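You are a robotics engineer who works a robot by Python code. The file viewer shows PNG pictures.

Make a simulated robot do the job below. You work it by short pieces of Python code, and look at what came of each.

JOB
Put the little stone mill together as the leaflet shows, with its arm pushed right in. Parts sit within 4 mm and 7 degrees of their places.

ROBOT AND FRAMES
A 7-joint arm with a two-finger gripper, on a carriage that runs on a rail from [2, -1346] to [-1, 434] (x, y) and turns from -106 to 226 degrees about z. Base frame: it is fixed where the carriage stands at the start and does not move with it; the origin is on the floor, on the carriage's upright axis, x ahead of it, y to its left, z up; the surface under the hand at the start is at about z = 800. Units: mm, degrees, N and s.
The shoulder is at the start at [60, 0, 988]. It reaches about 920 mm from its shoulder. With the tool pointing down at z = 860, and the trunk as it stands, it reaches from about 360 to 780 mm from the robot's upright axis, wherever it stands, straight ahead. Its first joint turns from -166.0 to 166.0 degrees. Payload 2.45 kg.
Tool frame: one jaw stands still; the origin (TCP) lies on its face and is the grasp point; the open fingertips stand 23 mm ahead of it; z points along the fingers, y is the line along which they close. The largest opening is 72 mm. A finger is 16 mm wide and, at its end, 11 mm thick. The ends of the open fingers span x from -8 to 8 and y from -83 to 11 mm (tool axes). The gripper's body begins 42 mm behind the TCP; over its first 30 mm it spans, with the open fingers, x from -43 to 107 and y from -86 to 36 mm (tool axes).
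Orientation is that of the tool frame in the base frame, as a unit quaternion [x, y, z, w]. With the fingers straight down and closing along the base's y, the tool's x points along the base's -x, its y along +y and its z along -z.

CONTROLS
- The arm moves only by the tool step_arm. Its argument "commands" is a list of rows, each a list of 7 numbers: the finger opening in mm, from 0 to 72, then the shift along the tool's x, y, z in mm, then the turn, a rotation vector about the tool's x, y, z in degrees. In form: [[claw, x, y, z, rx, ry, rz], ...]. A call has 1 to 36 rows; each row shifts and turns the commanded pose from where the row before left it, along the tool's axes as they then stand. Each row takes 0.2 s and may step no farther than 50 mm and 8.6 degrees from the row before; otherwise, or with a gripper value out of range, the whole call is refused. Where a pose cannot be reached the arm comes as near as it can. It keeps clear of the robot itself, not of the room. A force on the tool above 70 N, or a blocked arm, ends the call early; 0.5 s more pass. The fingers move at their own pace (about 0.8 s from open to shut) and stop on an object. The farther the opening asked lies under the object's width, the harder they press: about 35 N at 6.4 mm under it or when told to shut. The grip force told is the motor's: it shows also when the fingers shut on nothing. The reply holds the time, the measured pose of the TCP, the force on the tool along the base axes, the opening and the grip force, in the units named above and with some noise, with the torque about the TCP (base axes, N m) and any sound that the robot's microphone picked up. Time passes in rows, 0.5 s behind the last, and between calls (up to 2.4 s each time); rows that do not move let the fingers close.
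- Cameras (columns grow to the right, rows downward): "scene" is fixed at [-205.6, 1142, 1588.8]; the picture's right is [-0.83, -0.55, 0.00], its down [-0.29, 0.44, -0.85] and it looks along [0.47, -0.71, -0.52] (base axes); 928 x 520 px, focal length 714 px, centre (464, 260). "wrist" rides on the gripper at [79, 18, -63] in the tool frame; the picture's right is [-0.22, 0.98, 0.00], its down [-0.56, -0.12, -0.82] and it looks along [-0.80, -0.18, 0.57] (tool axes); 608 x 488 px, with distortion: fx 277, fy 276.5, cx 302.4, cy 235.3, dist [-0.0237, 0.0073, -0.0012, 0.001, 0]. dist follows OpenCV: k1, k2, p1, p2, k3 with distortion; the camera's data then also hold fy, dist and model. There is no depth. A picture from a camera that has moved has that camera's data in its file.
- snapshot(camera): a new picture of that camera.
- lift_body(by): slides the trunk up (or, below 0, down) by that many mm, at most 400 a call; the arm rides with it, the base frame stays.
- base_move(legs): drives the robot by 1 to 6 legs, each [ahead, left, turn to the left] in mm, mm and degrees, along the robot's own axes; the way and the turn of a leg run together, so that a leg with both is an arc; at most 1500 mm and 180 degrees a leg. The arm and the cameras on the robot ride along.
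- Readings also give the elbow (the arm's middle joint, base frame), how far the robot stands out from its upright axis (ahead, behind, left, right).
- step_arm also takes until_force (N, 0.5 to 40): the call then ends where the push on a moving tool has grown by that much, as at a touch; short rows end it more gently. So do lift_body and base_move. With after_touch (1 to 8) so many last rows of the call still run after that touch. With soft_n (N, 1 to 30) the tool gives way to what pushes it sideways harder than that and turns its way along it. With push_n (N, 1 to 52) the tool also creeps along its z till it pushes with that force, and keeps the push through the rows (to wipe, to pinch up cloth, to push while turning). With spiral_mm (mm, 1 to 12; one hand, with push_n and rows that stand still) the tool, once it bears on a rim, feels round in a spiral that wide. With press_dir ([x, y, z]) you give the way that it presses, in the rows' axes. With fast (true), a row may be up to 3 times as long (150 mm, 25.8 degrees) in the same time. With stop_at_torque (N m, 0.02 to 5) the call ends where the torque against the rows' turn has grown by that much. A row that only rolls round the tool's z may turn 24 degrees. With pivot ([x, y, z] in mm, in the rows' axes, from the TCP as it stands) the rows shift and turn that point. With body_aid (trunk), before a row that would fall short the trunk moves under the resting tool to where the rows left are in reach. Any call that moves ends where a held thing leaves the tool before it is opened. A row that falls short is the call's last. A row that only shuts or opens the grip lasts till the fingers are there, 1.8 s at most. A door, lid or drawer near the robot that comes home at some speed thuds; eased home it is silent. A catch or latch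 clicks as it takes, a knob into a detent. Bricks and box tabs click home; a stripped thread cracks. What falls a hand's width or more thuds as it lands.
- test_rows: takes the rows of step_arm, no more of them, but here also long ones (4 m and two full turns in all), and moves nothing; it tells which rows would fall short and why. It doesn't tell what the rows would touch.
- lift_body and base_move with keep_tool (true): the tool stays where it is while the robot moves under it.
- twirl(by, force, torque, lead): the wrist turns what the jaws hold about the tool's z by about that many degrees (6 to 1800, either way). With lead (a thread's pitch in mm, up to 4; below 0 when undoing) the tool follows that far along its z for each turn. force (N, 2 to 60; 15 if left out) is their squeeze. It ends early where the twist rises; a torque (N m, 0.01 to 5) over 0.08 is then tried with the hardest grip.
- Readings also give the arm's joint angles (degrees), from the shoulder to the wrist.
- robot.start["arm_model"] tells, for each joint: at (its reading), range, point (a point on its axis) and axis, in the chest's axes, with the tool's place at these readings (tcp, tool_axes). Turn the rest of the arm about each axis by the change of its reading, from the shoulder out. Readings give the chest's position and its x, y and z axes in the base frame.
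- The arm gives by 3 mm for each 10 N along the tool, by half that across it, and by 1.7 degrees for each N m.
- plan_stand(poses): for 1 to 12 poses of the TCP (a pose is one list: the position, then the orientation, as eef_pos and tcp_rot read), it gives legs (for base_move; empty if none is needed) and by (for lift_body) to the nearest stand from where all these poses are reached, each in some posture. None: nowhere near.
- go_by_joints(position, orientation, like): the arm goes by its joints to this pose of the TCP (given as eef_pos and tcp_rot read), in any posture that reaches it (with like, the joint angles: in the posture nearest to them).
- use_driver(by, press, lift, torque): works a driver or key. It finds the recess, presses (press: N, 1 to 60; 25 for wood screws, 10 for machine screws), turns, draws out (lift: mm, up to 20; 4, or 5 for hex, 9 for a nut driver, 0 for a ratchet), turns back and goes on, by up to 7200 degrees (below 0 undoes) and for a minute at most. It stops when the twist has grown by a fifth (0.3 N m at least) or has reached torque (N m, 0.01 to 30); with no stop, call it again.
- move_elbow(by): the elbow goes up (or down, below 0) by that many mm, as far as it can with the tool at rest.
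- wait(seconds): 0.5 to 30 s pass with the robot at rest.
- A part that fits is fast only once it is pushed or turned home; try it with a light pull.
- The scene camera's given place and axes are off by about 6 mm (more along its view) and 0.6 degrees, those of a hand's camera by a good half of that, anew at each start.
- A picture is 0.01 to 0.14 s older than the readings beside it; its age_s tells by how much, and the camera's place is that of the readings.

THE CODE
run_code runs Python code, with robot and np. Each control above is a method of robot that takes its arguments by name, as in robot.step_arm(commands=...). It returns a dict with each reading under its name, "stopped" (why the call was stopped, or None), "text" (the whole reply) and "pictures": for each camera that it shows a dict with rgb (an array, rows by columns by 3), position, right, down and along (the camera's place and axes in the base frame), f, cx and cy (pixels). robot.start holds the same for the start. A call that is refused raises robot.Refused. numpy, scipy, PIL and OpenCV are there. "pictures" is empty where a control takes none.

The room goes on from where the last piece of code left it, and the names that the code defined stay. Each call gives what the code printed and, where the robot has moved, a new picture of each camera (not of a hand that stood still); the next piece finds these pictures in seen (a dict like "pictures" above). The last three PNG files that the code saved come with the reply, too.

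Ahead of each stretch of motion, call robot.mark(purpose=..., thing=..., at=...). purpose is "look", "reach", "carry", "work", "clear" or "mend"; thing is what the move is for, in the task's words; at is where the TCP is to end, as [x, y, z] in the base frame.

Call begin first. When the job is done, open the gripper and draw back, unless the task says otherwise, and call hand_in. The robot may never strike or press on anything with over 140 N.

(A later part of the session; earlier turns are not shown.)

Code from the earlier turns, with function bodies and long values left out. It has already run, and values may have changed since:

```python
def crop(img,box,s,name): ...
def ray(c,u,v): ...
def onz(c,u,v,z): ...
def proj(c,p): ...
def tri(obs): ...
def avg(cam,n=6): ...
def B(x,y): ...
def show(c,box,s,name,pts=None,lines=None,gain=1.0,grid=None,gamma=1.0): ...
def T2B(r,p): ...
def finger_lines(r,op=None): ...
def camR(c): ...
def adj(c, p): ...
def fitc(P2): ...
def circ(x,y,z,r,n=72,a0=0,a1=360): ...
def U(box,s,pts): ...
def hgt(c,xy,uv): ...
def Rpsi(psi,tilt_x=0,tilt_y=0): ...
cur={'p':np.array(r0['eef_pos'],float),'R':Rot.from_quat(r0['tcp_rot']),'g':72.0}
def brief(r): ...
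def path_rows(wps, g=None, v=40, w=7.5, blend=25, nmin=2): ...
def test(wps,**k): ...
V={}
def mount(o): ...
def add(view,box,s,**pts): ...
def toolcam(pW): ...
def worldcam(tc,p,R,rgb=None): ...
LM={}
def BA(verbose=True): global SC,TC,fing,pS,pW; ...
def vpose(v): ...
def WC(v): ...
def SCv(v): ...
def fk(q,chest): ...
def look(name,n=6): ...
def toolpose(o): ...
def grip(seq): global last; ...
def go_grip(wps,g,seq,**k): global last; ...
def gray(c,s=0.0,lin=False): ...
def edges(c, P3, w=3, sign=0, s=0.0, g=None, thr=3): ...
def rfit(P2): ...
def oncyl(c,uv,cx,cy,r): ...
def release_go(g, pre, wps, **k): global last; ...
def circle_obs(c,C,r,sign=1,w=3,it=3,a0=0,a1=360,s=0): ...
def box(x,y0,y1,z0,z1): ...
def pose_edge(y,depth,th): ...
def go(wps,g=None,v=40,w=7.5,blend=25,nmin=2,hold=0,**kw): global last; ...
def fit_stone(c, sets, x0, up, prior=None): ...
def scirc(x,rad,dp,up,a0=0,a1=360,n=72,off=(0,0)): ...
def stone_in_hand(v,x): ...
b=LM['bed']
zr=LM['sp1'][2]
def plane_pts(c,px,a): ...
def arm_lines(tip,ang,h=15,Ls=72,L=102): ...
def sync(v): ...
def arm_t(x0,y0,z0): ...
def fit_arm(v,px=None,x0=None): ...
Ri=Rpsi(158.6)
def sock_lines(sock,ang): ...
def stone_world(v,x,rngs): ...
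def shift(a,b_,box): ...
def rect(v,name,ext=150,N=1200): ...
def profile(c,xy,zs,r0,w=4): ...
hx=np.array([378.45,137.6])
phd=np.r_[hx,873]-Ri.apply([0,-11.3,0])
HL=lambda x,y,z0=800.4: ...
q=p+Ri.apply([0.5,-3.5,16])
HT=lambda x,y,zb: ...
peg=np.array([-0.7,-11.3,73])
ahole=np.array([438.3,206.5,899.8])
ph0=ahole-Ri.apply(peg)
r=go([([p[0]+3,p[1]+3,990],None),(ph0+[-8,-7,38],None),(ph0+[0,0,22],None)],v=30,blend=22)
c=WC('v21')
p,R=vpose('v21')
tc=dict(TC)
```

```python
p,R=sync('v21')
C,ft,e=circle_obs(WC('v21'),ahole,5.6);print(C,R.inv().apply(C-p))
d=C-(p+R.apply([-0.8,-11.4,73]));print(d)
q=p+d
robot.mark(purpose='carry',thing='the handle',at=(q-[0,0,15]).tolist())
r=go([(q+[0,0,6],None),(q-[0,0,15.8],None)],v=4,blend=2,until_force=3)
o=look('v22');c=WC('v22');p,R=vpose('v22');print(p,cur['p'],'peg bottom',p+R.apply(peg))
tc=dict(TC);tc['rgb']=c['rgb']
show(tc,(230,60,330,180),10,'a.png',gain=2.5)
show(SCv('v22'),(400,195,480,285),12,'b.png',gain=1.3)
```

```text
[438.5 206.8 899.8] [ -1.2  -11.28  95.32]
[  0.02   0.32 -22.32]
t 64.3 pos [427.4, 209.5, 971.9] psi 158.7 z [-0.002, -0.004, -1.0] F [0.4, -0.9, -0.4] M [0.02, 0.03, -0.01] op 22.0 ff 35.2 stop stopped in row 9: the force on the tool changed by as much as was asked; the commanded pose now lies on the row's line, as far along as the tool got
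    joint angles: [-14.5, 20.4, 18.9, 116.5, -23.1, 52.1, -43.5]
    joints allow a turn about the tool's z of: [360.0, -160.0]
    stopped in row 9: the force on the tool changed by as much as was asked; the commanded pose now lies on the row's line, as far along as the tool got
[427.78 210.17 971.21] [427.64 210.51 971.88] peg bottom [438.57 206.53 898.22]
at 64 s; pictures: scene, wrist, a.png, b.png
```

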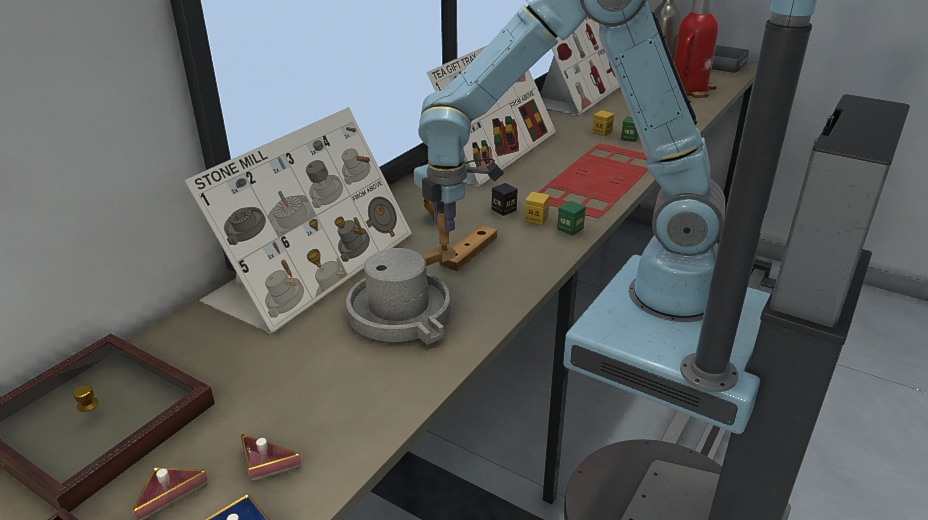

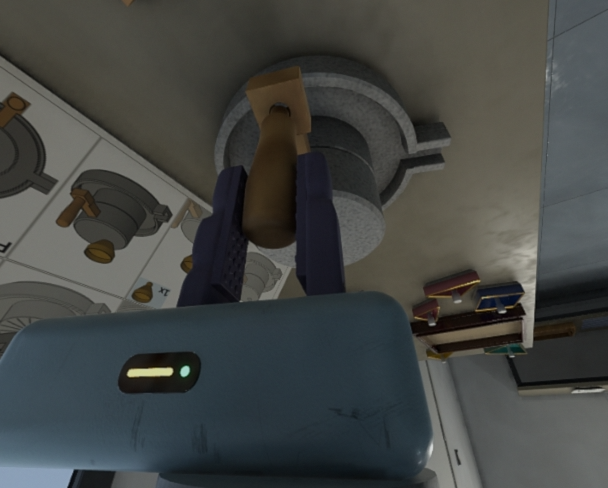

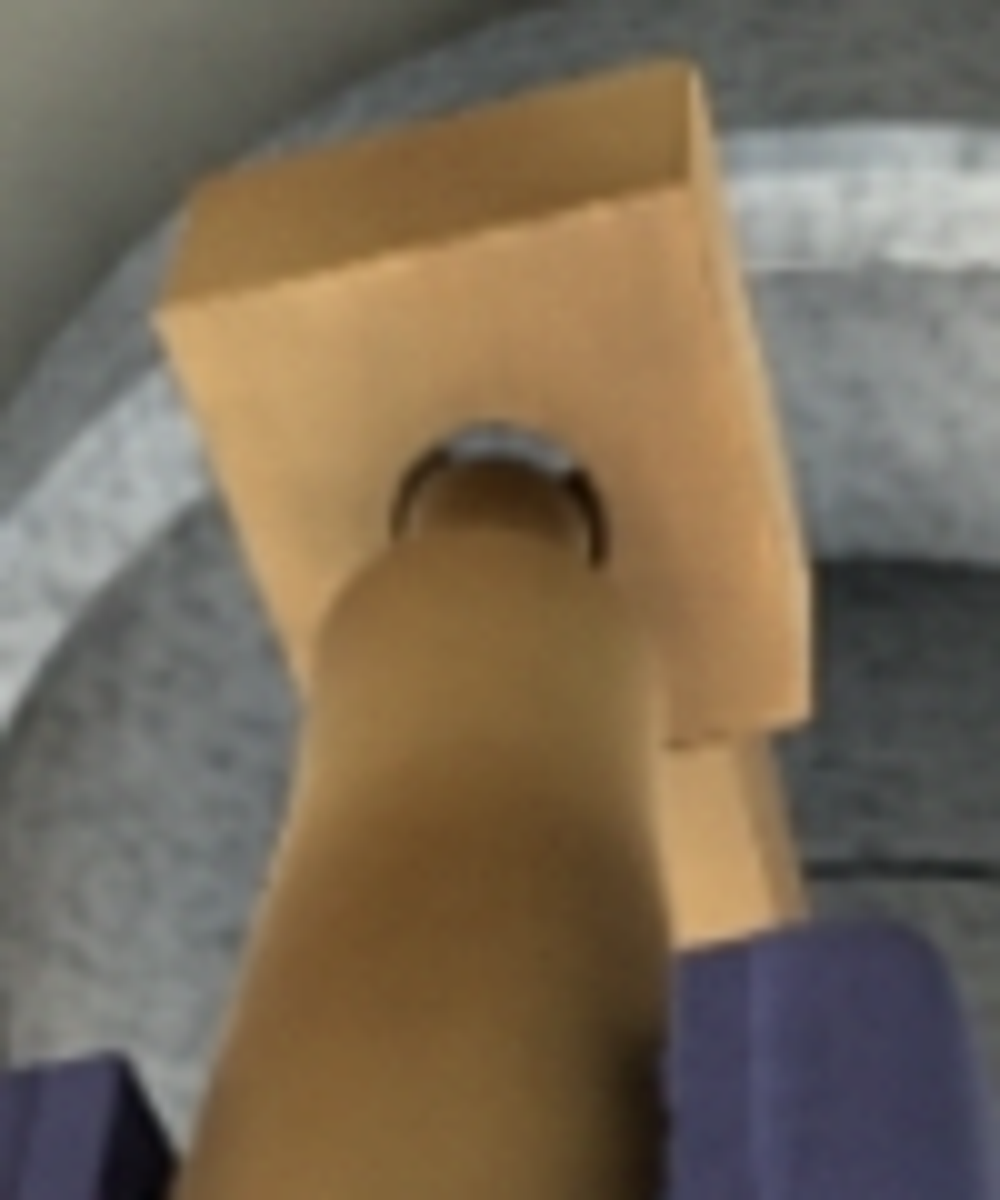

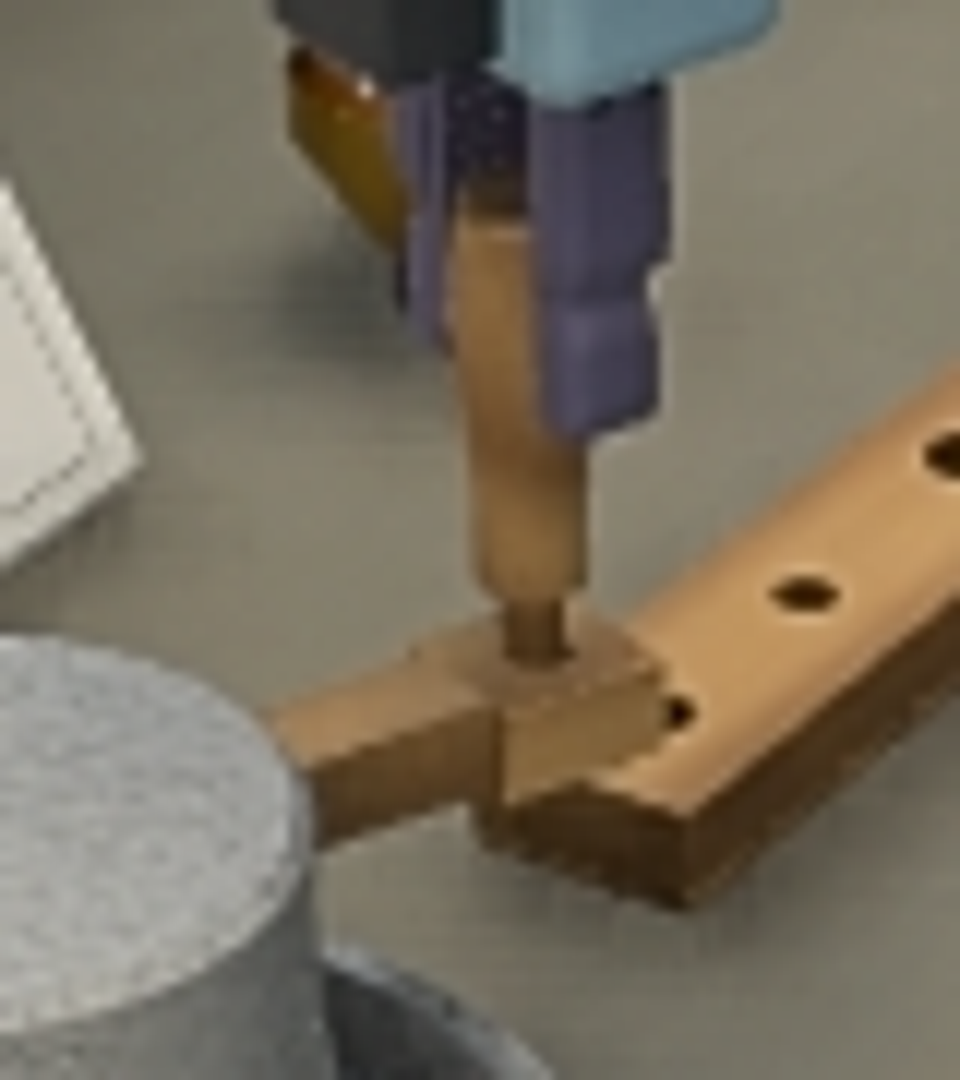

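```python
for zt in(72,73):
    C,ft,e=circle_obs(tc,[-0.3,-11.4,zt],5.6,sign=1,w=1.5,a0=-95,a1=95);print('hole',zt,ft)
tc21=dict(TC);tc21['rgb']=V['v21']['wrist']['rgb']
C,ft,e=circle_obs(tc21,[-0.8,-11.4,72],4.5,sign=1,w=2,a0=-75,a1=75);print('peg',ft)
C,ft,e=circle_obs(tc21,[-0.8,-11.4,58],8.5,sign=1,w=2,a0=-80,a1=80);print('shoulder',ft)
cs=[onz(tc,*q_,72.6+dz) for q_,dz in zip(U((230,60),10,[(150,315),(690,182),(810,718)]),(.4,.4,-.4))];print(cs,(cs[0]+cs[2])/2)
print('head shift',shift(V['v21']['scene'],V['v22']['scene'],(428,254,456,266)))
show(tc,(262,95,300,128),30,'a.png',gain=2.5)
show(SCv('v22'),(432,236,458,262),40,'b.png',gain=1.5)
```

```text
hole 72 [ -0.42 -11.41   5.7    0.14  78.  ]
hole 73 [ -0.97 -11.62   5.74   0.15  78.  ]
peg [ -1.17 -11.71   4.65   0.05  90.  ]
shoulder [ -0.83 -11.41   8.58   0.05  50.  ]
[array([ 13.93, -25.81,  73.  ]), array([14.28,  2.57, 73.  ]), array([-15.88,   2.67,  72.2 ])] [ -0.97 -11.57  72.6 ]
head shift (array([-0.25, -0.1 ], dtype=float32), 0.961)
at 64 s; pictures: a.png, b.png
```

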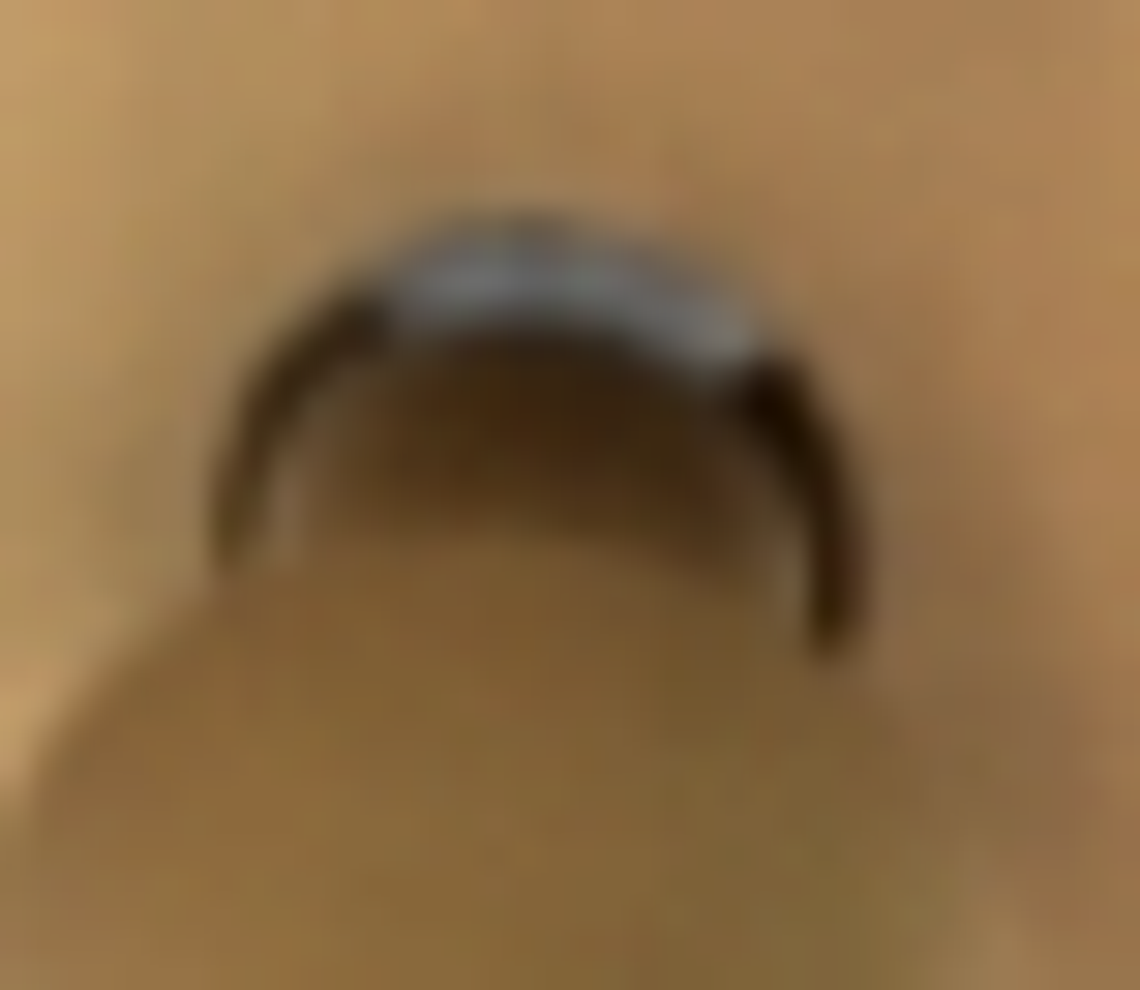

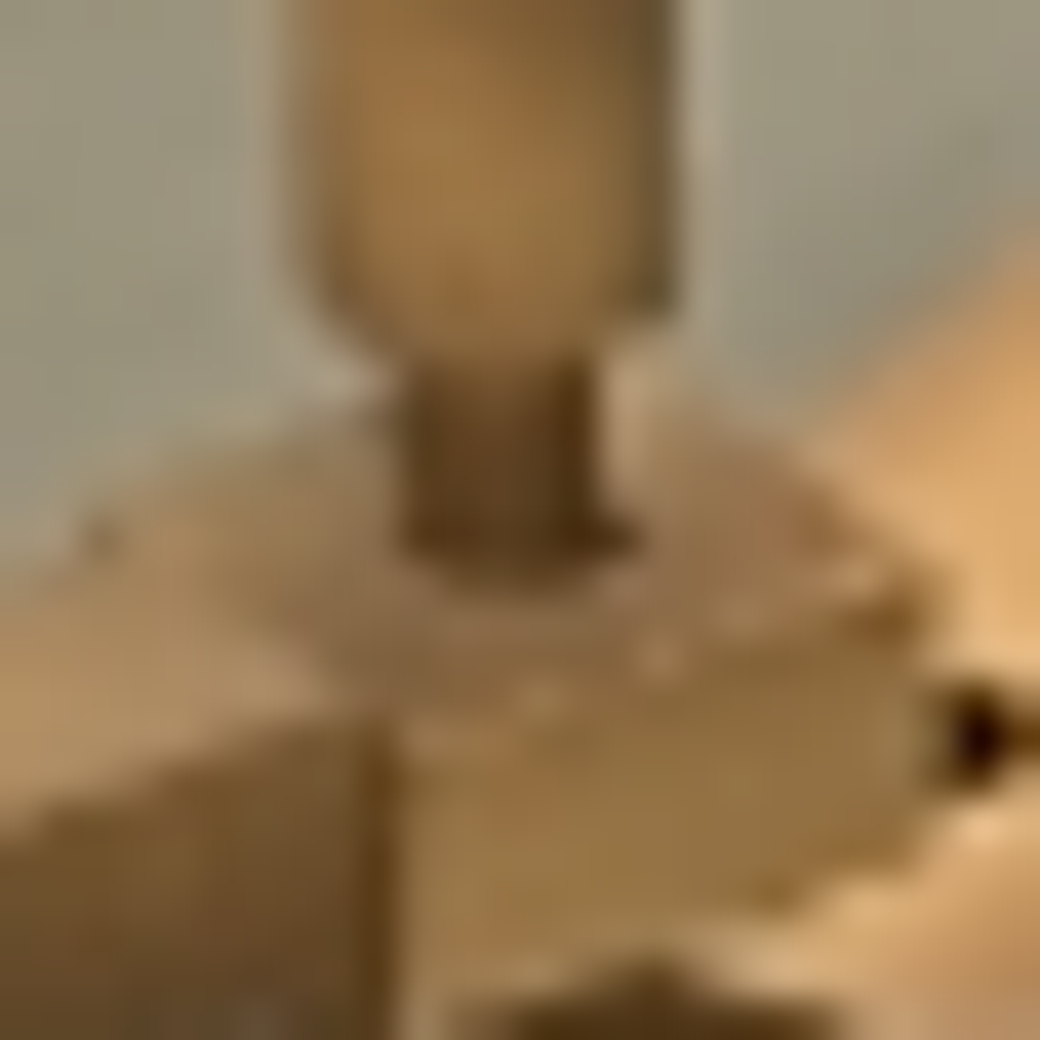

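```python
p,R=sync('v22')
q=p+Ri.apply([0.9,0.25,0])
robot.mark(purpose='carry',thing='the handle',at=(q-[0,0,14]).tolist())
rows=[[12,0.9,0.25,-0.2,0,0,0],[12,0,0,0.8,0,0,0],[12,0,0,1.6,0,0,0]]+[[12,0,0,2.6,0,0,0]]*3+[[12,0,0,2,0,0,0],[12,0,0,1.5,0,0,0],[12,0,0,1.2,0,0,0],[12,0,0,0.8,0,0,0]]
r=robot.step_arm(commands=rows,until_force=4);last=r;brief(r)
o=look('v23');c=WC('v23');p,R=sync('v23');print(p,'peg bottom',p+R.apply(peg))
tc=dict(TC);tc['rgb']=c['rgb']
show(tc,(230,60,330,180),10,'a.png',gain=2.5)
show(SCv('v23'),(400,195,480,285),12,'b.png',gain=1.3)
```

```text
t 66.8 pos [426.8, 209.8, 956.7] psi 158.7 z [-0.002, -0.004, -1.0] F [-0.1, -0.3, 0.4] M [0.02, -0.01, -0.02] op 22.0 ff 34.7 stop stopped in row 10: the force on the tool changed by as much as was asked; the commanded pose now lies on the row's line, as far along as the tool got
    joint angles: [-14.9, 21.5, 18.5, 117.8, -23.1, 49.3, -41.9]
    joints allow a turn about the tool's z of: [360.0, -160.0]
    stopped in row 10: the force on the tool changed by as much as was asked; the commanded pose now lies on the row's line, as far along as the tool got
[426.66 209.92 956.85] peg bottom [437.41 206.25 883.86]
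at 67 s; pictures: scene, wrist, a.png, b.png
```

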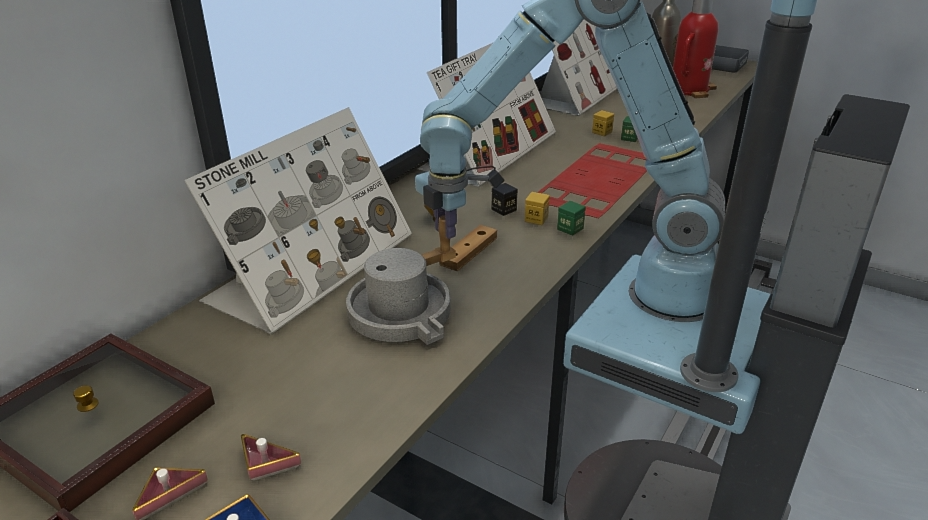

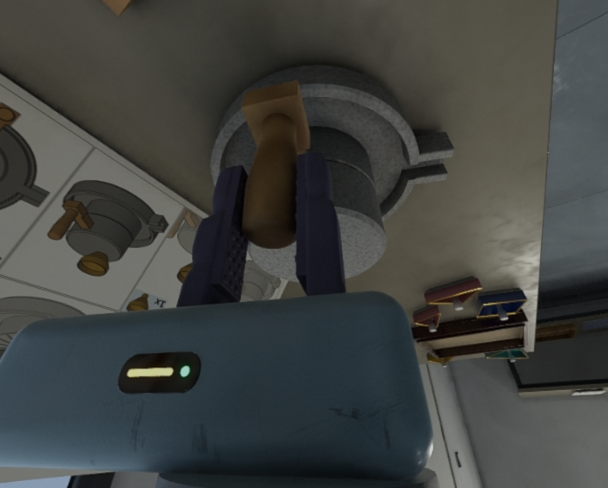

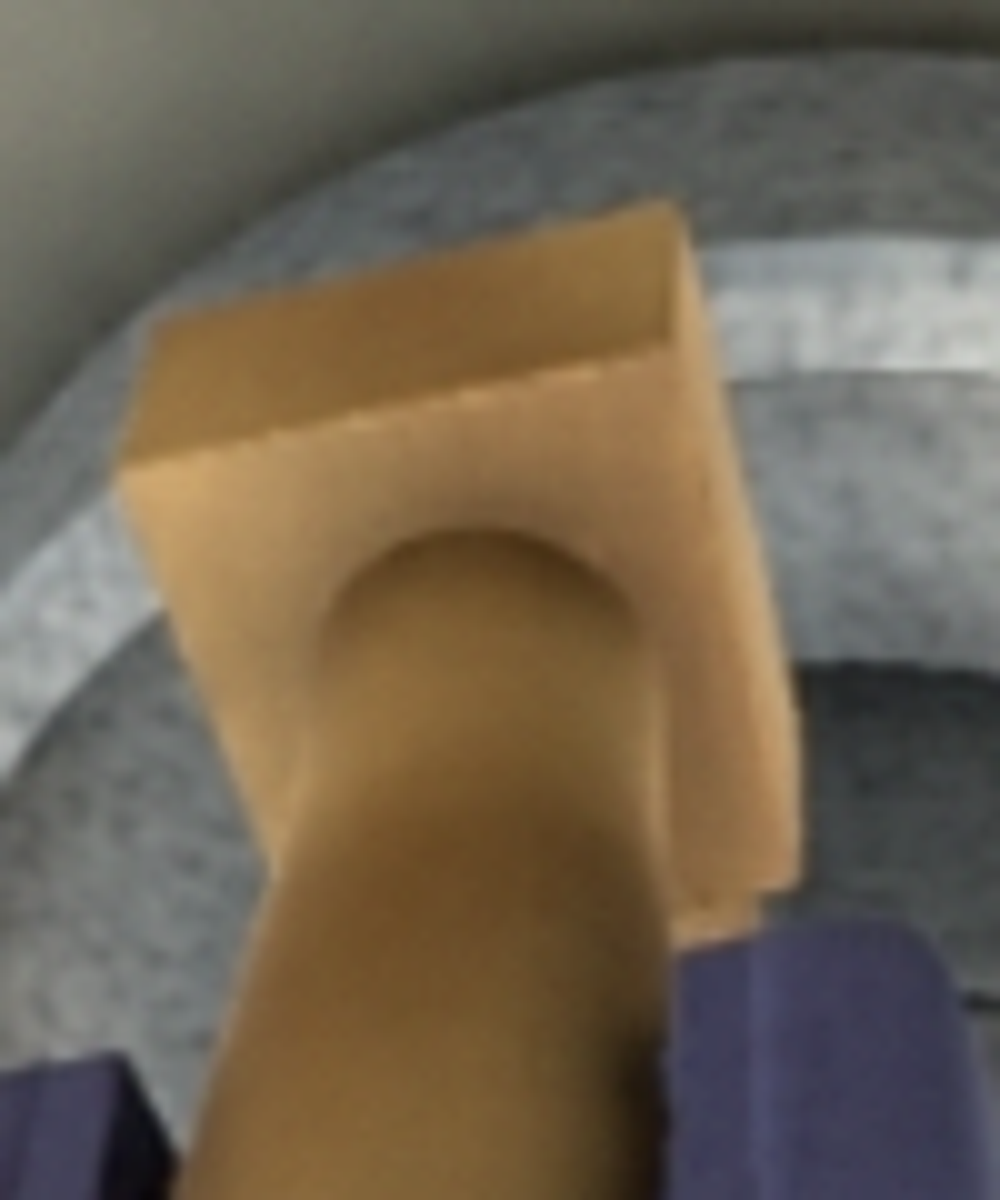

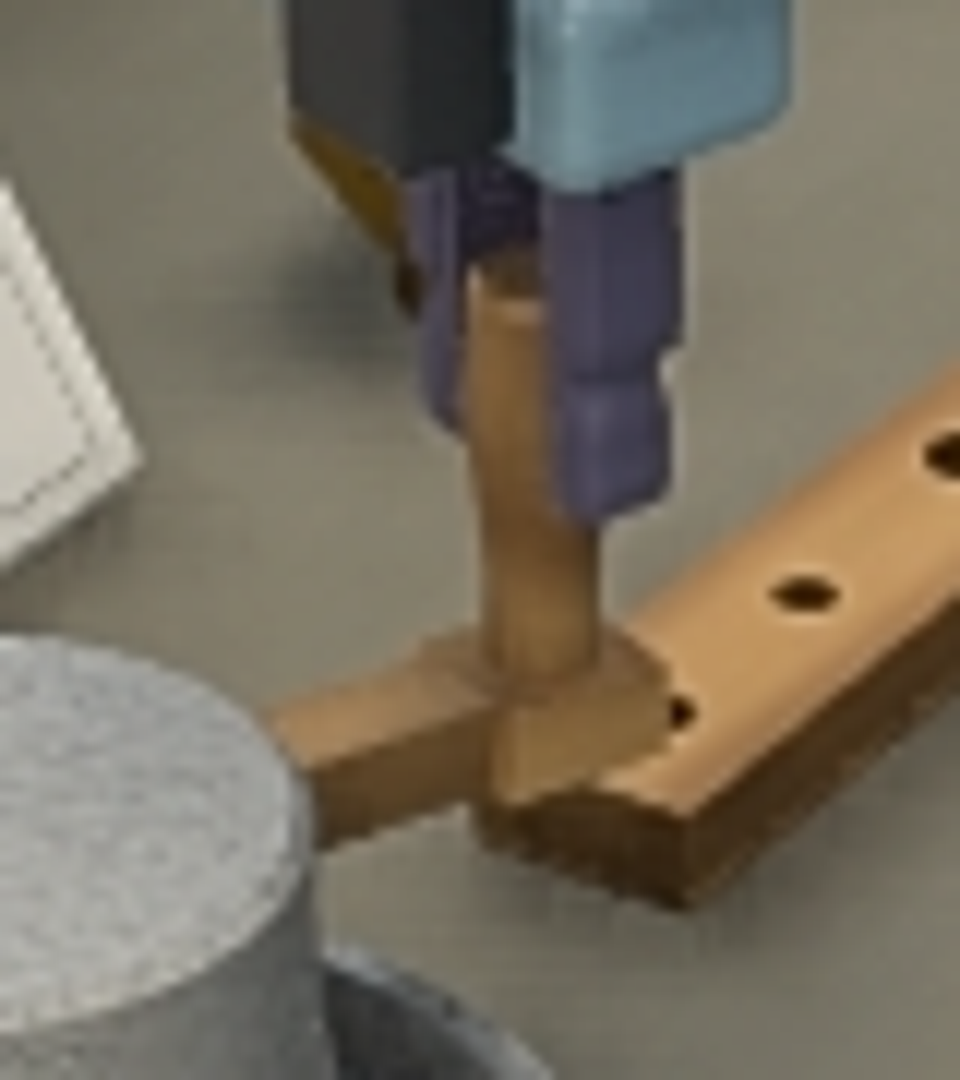

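```python
fu=LM['fun'].copy();c=WC('v0');C,ft,e=circle_obs(c,fu,27.5,sign=0,w=2);print(fu,ft)
Rf=Rpsi(110);pf=fu-Rf.apply([0,-28,8]);q=pf+Rf.apply([0,6,-24])
robot.mark(purpose='clear',thing='the handle',at=(p+[0,0,50]).tolist())
r=robot.step_arm(commands=[[72,0,0,0,0,0,0],[72,0,3,0,0,0,0]]);brief(r)
cur['p']=cur['p']+cur['R'].apply([0,3,0]);cur['g']=72
wp=[(cur['p']+Ri.apply([0,3,-62]),None),([q[0]-12,q[1]+10,950],Rpsi(113)),(q,Rf)]
test(wp)
robot.mark(purpose='reach',thing='the brass funnel',at=pf.tolist())
r=go(wp,blend=20)
o=look('v24');c=WC('v24');p,R=vpose('v24');print(p,cur['p'])
FL=lambda x,y,z0=800.5:[circ(x,y,z0+a,r_) for a,r_ in((0,8),(12,8),(40,27.5),(50,27.5))]
show(c,(100,40,380,260),5,'a.png',gain=2.2,lines=FL(*fu[:2]))
show(SCv('v24'),(355,150,505,335),7,'b.png',gain=1.3)
show(WC('v13'),(0,215,70,315),10,'c.png',gain=2.2,lines=FL(*fu[:2]))
```

```text
[620.5  -26.01 851.  ] [622.07 -26.24  26.52   0.13  90.  ]
t 68.2 pos [423.3, 210.9, 956.9] psi 158.7 z [-0.002, -0.004, -1.0] F [0.4, 0.3, 0.3] M [0.0, -0.01, -0.01] op 71.7 ff 0.1 stop None
    joint angles: [-15.0, 21.4, 18.6, 118.0, -23.0, 49.2, -41.6]
    joints allow a turn about the tool's z of: [360.0, -160.0]
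13 every row is in reach
t 71.2 pos [609.6, 5.7, 882.3] psi 110.0 z [0.0, -0.002, -1.0] F [1.0, 0.1, -1.4] M [-0.02, 0.03, 0.01] op 71.7 ff 0.0 stop None
    joint angles: [1.3, 41.2, 3.0, 94.6, -16.6, 51.7, -30.6]
    joints allow a turn about the tool's z of: [310.0, -170.0]
[609.58   6.16 882.38] [608.87   5.94 883.  ]
at 71 s; pictures: scene, wrist, a.png, b.png, c.png
```

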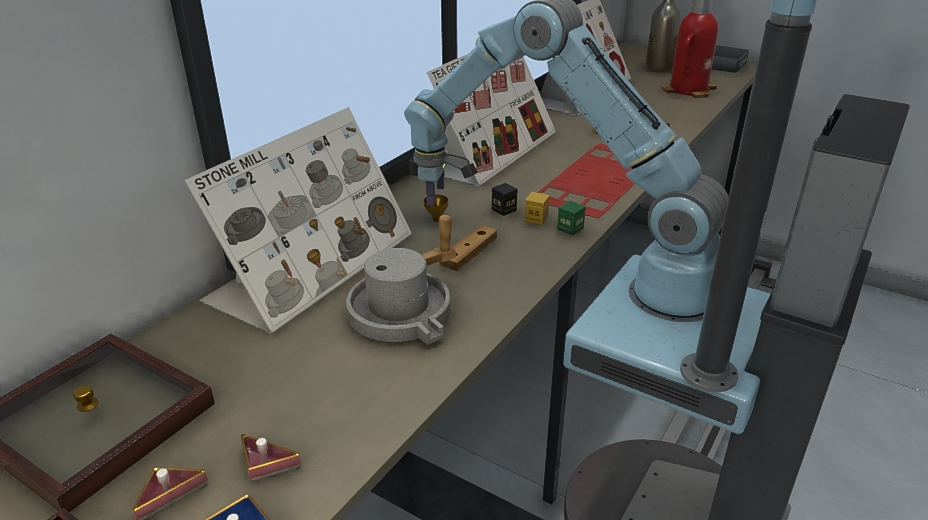

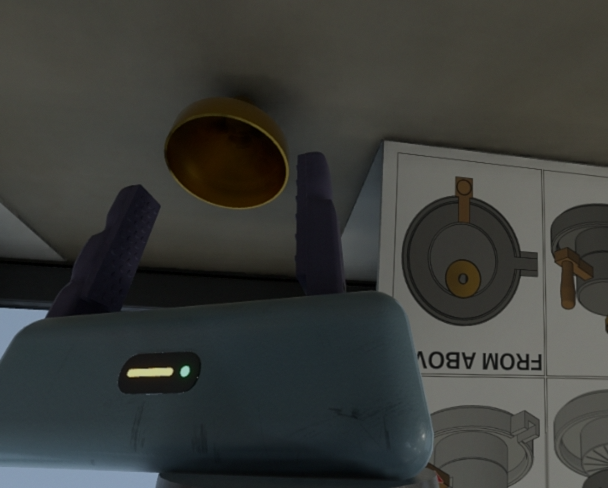

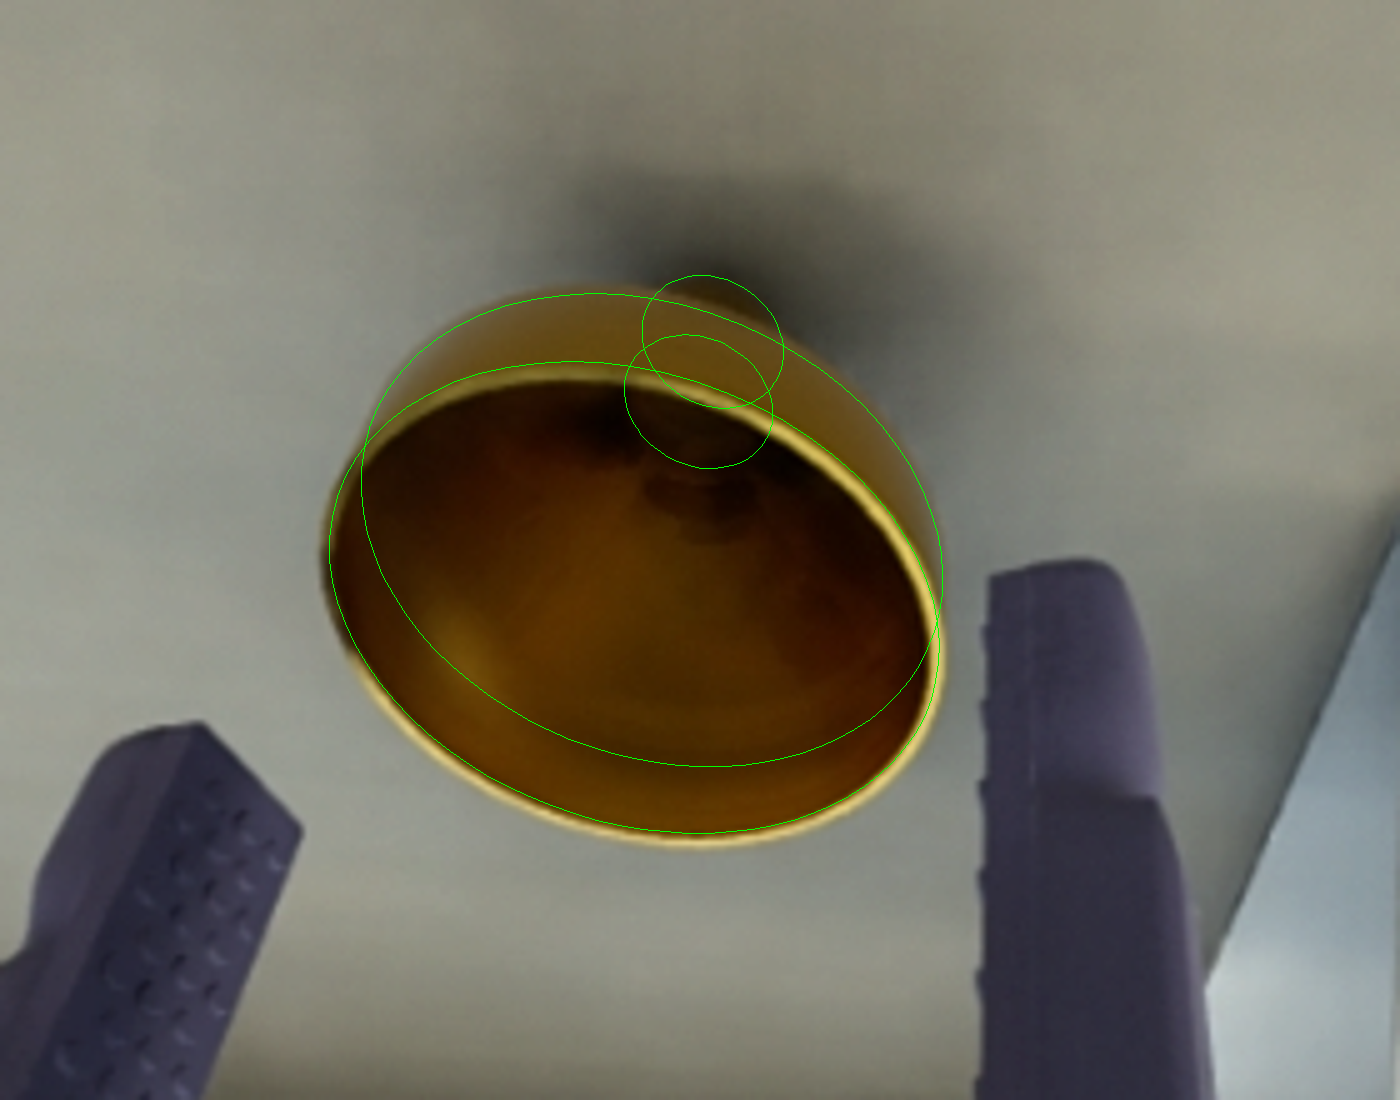

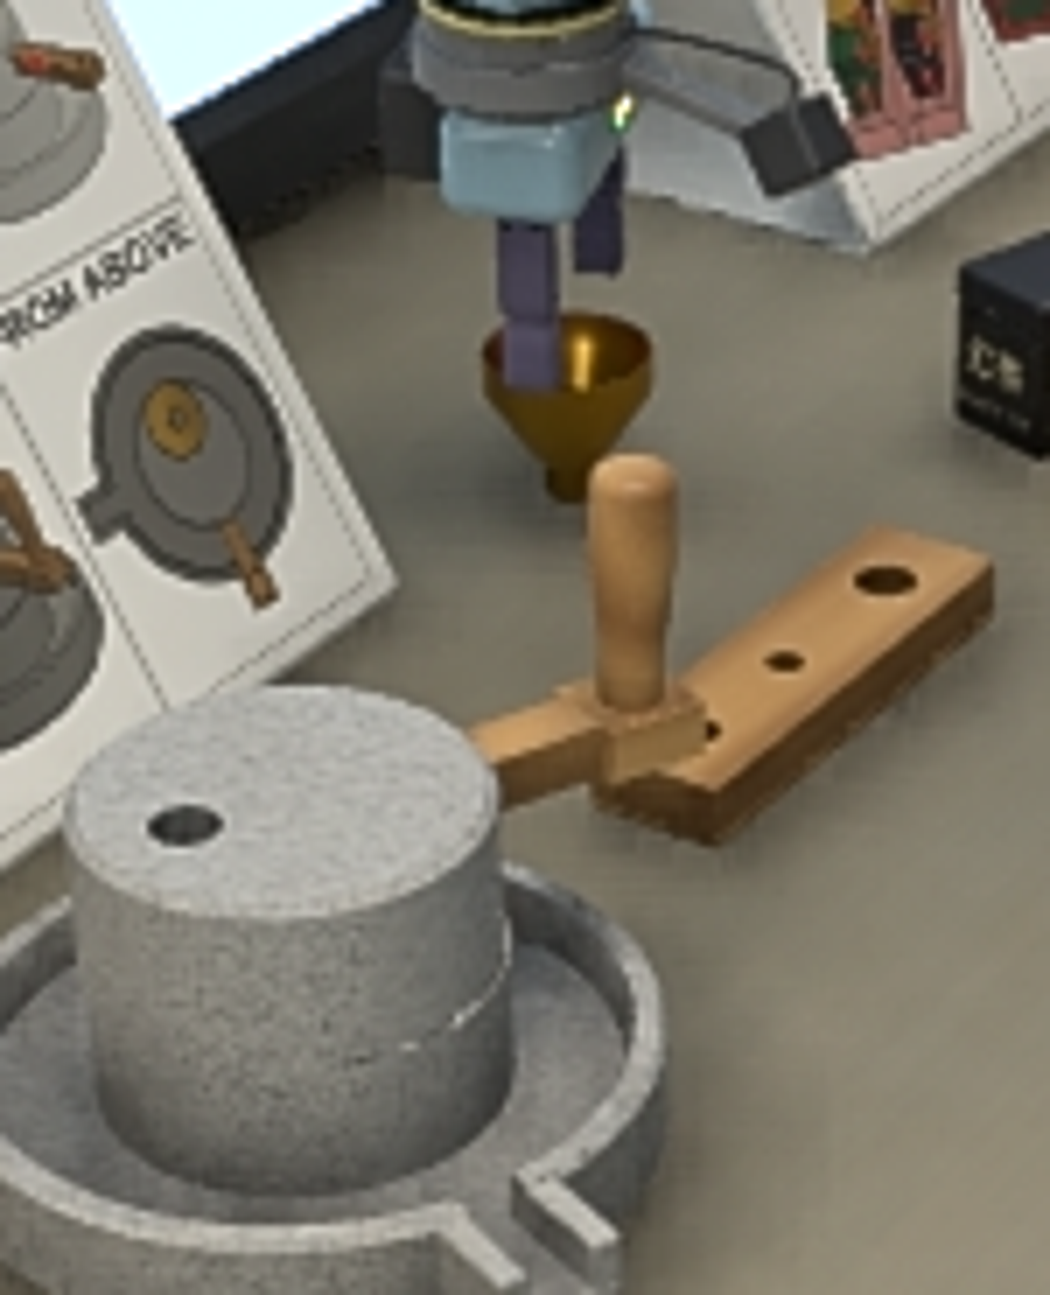

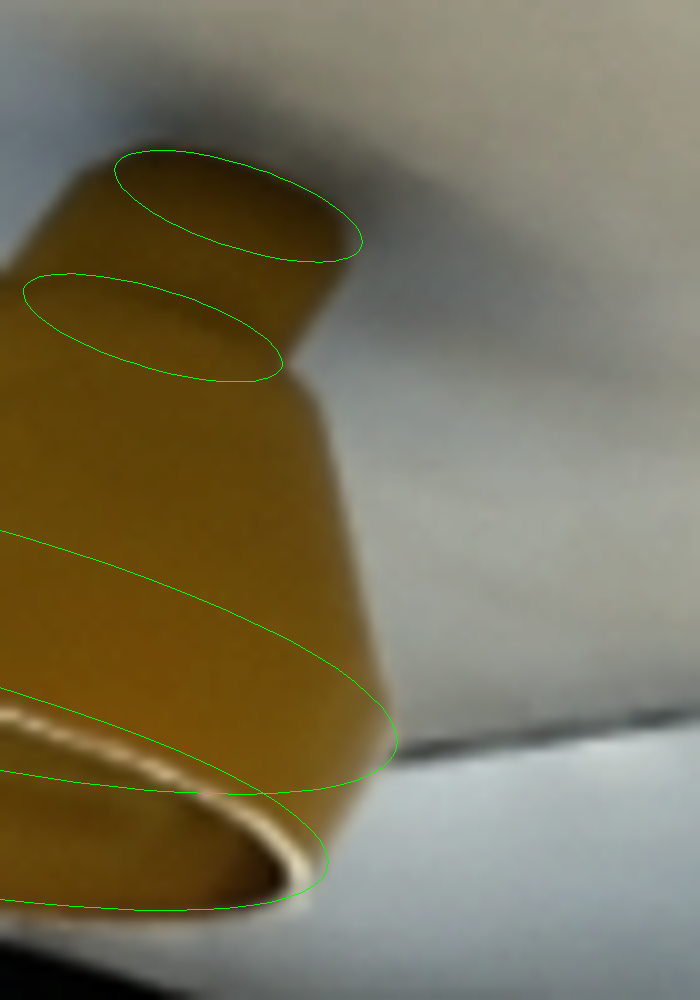

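```python
c=WC('v24');p,R=sync('v24')
rimpx=U((100,40),5,[(320,555),(420,400),(570,364),(720,388),(860,480),(943,650),(880,790),(700,851),(500,805),(365,685)])
ft=fitc([onz(c,*q_,850.6) for q_ in rimpx]);print(ft);fu=np.array([ft[0],ft[1],850.6]);print(R.inv().apply(fu-p))
q=fu-R.apply([0,-28.5,7])
robot.mark(purpose='reach',thing='the brass funnel',at=q.tolist())
r=go_grip([(q+Rf.apply([0,2.5,-12]),None),(q,None)],66,[61.5,58,49,49],v=10,blend=5)
o=look('v25');c=WC('v25');p,R=vpose('v25');print(p,cur['p'],R.inv().apply(fu-p))
FT=lambda x,y,zt:[circ(x,y,zt+a,r_) for a,r_ in((0,28),(10,28),(38,12),(49,8))]
tc=dict(TC);tc['rgb']=c['rgb']
show(tc,(110,80,360,290),6,'a.png',gain=2.5,lines=FT(0,-27.6,p[2]-850.6))
C,ft,e=circle_obs(SCv('v25'),[487,332,910.1],9.4);print('feed now',C);feed=C
```

```text
[621.94 -26.3   28.67   0.37]
[ -0.49 -34.63  31.9 ]
t 73.7 pos [612.4, 0.3, 858.2] psi 110.0 z [0.002, 0.0, -1.0] F [-0.6, -0.7, -0.8] M [-0.01, -0.01, -0.05] op 54.7 ff 32.6 stop None
    mean force: [0.04, -0.32, 0.25]
    joint angles: [1.9, 43.7, 2.9, 94.7, -16.0, 48.6, -30.1]
    joints allow a turn about the tool's z of: [310.0, -170.0]
[612.04   0.16 858.15] [612.16   0.5  857.51] [ -0.22 -28.23   7.62]
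feed now [487.33 332.33 910.1 ]
at 74 s; pictures: scene, wrist, a.png
```

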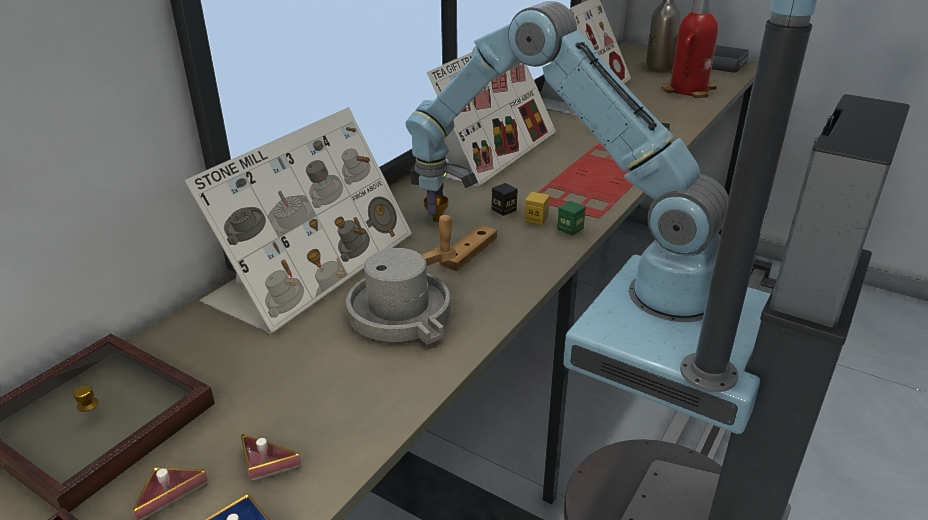

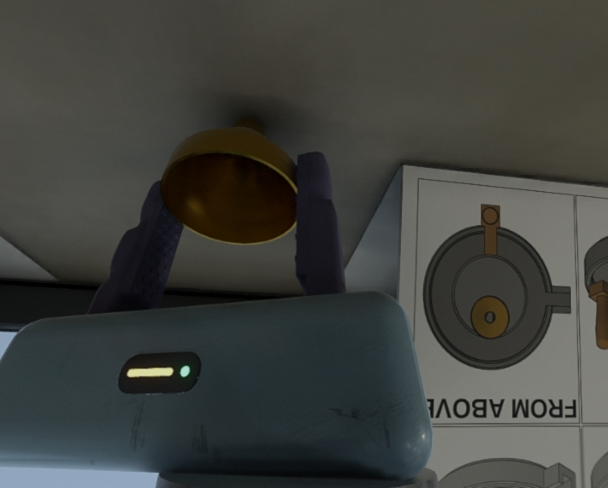

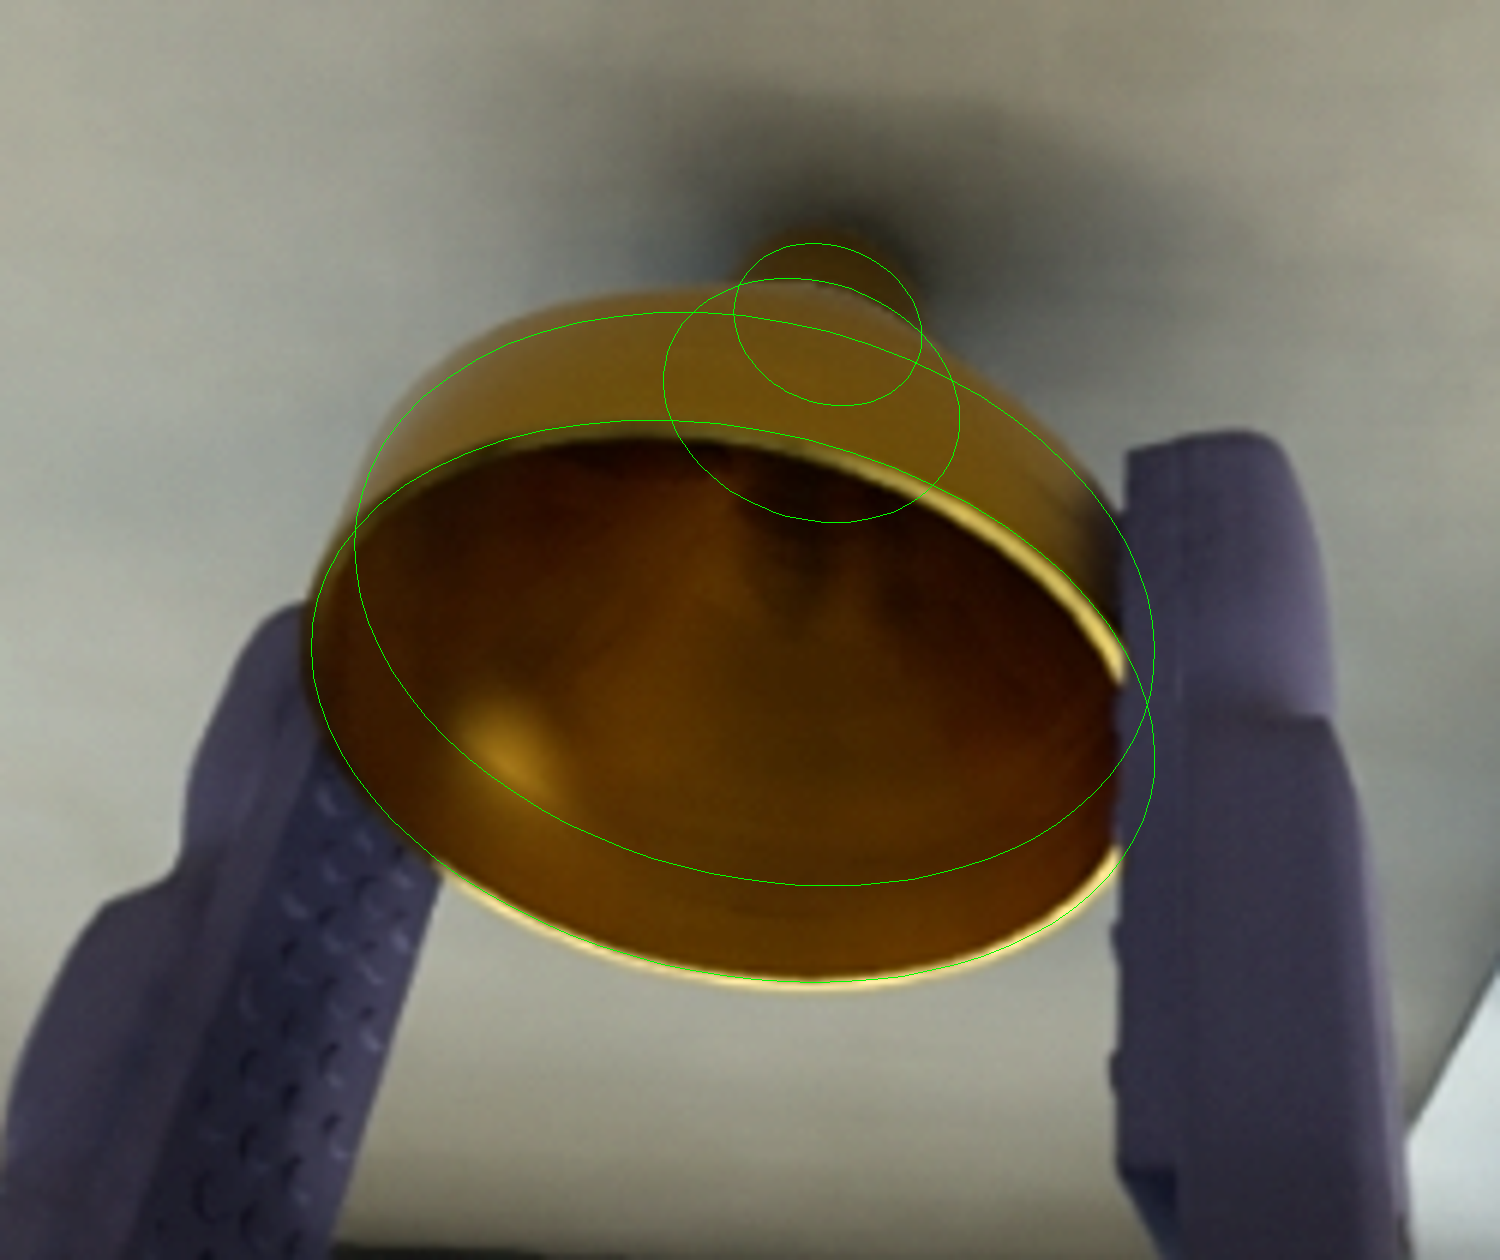

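```python
p,R=sync('v25')
stem=np.array([0.4,-27.5,57.8]);Rg=Rpsi(66);pg0=feed-Rg.apply(stem)
wp=[([p[0]-4,p[1]+4,930],Rpsi(108)),([555,170,1030],Rpsi(88)),(pg0+[8,-25,55],Rpsi(68)),(pg0+[0,0,27],Rg)]
test(wp)
robot.mark(purpose='carry',thing='the brass funnel',at=(pg0-[0,0,12]).tolist())
r=go(wp,v=38,blend=25)
o=look('v26');c=WC('v26');p,R=vpose('v26');print(p,cur['p'])
tc=dict(TC);tc['rgb']=c['rgb']
FT=lambda x,y,zb:[circ(x,y,zb-a,r_) for a,r_ in((52,28),(40,28),(12,12),(1,8))]
L=[circ(*feed,9.5),circ(*b,55),circ(b[0],b[1],zr,95),circ(476.85,306.3,907.1,55)]
show(tc,(60,0,460,290),3.8,'a.png',gain=2.2,lines=FT(*stem)+[R.inv().apply(l-p) for l in L])
show(tc,(210,70,300,150),13,'b.png',gain=2.5,lines=FT(*stem)+[R.inv().apply(l-p) for l in L[:1]])
show(SCv('v26'),(345,185,465,300),10,'c.png',gain=1.3,lines=[p+R.apply(l) for l in FT(*stem)]+L[:1])
```

```text
15 every row is in reach
t 77.2 pos [497.9, 356.7, 994.0] psi 65.9 z [-0.0, -0.002, -1.0] F [-0.3, 0.8, -0.6] M [0.0, -0.03, -0.05] op 54.7 ff 34.1 stop None
    joint angles: [-41.7, 34.9, -3.9, 84.2, -17.5, 71.7, 41.5]
    joints allow a turn about the tool's z of: [230.0, -240.0]
[498.19 357.09 994.37] [498.88 357.29 994.9 ]
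at 77 s; pictures: scene, wrist, a.png, b.png, c.png
```

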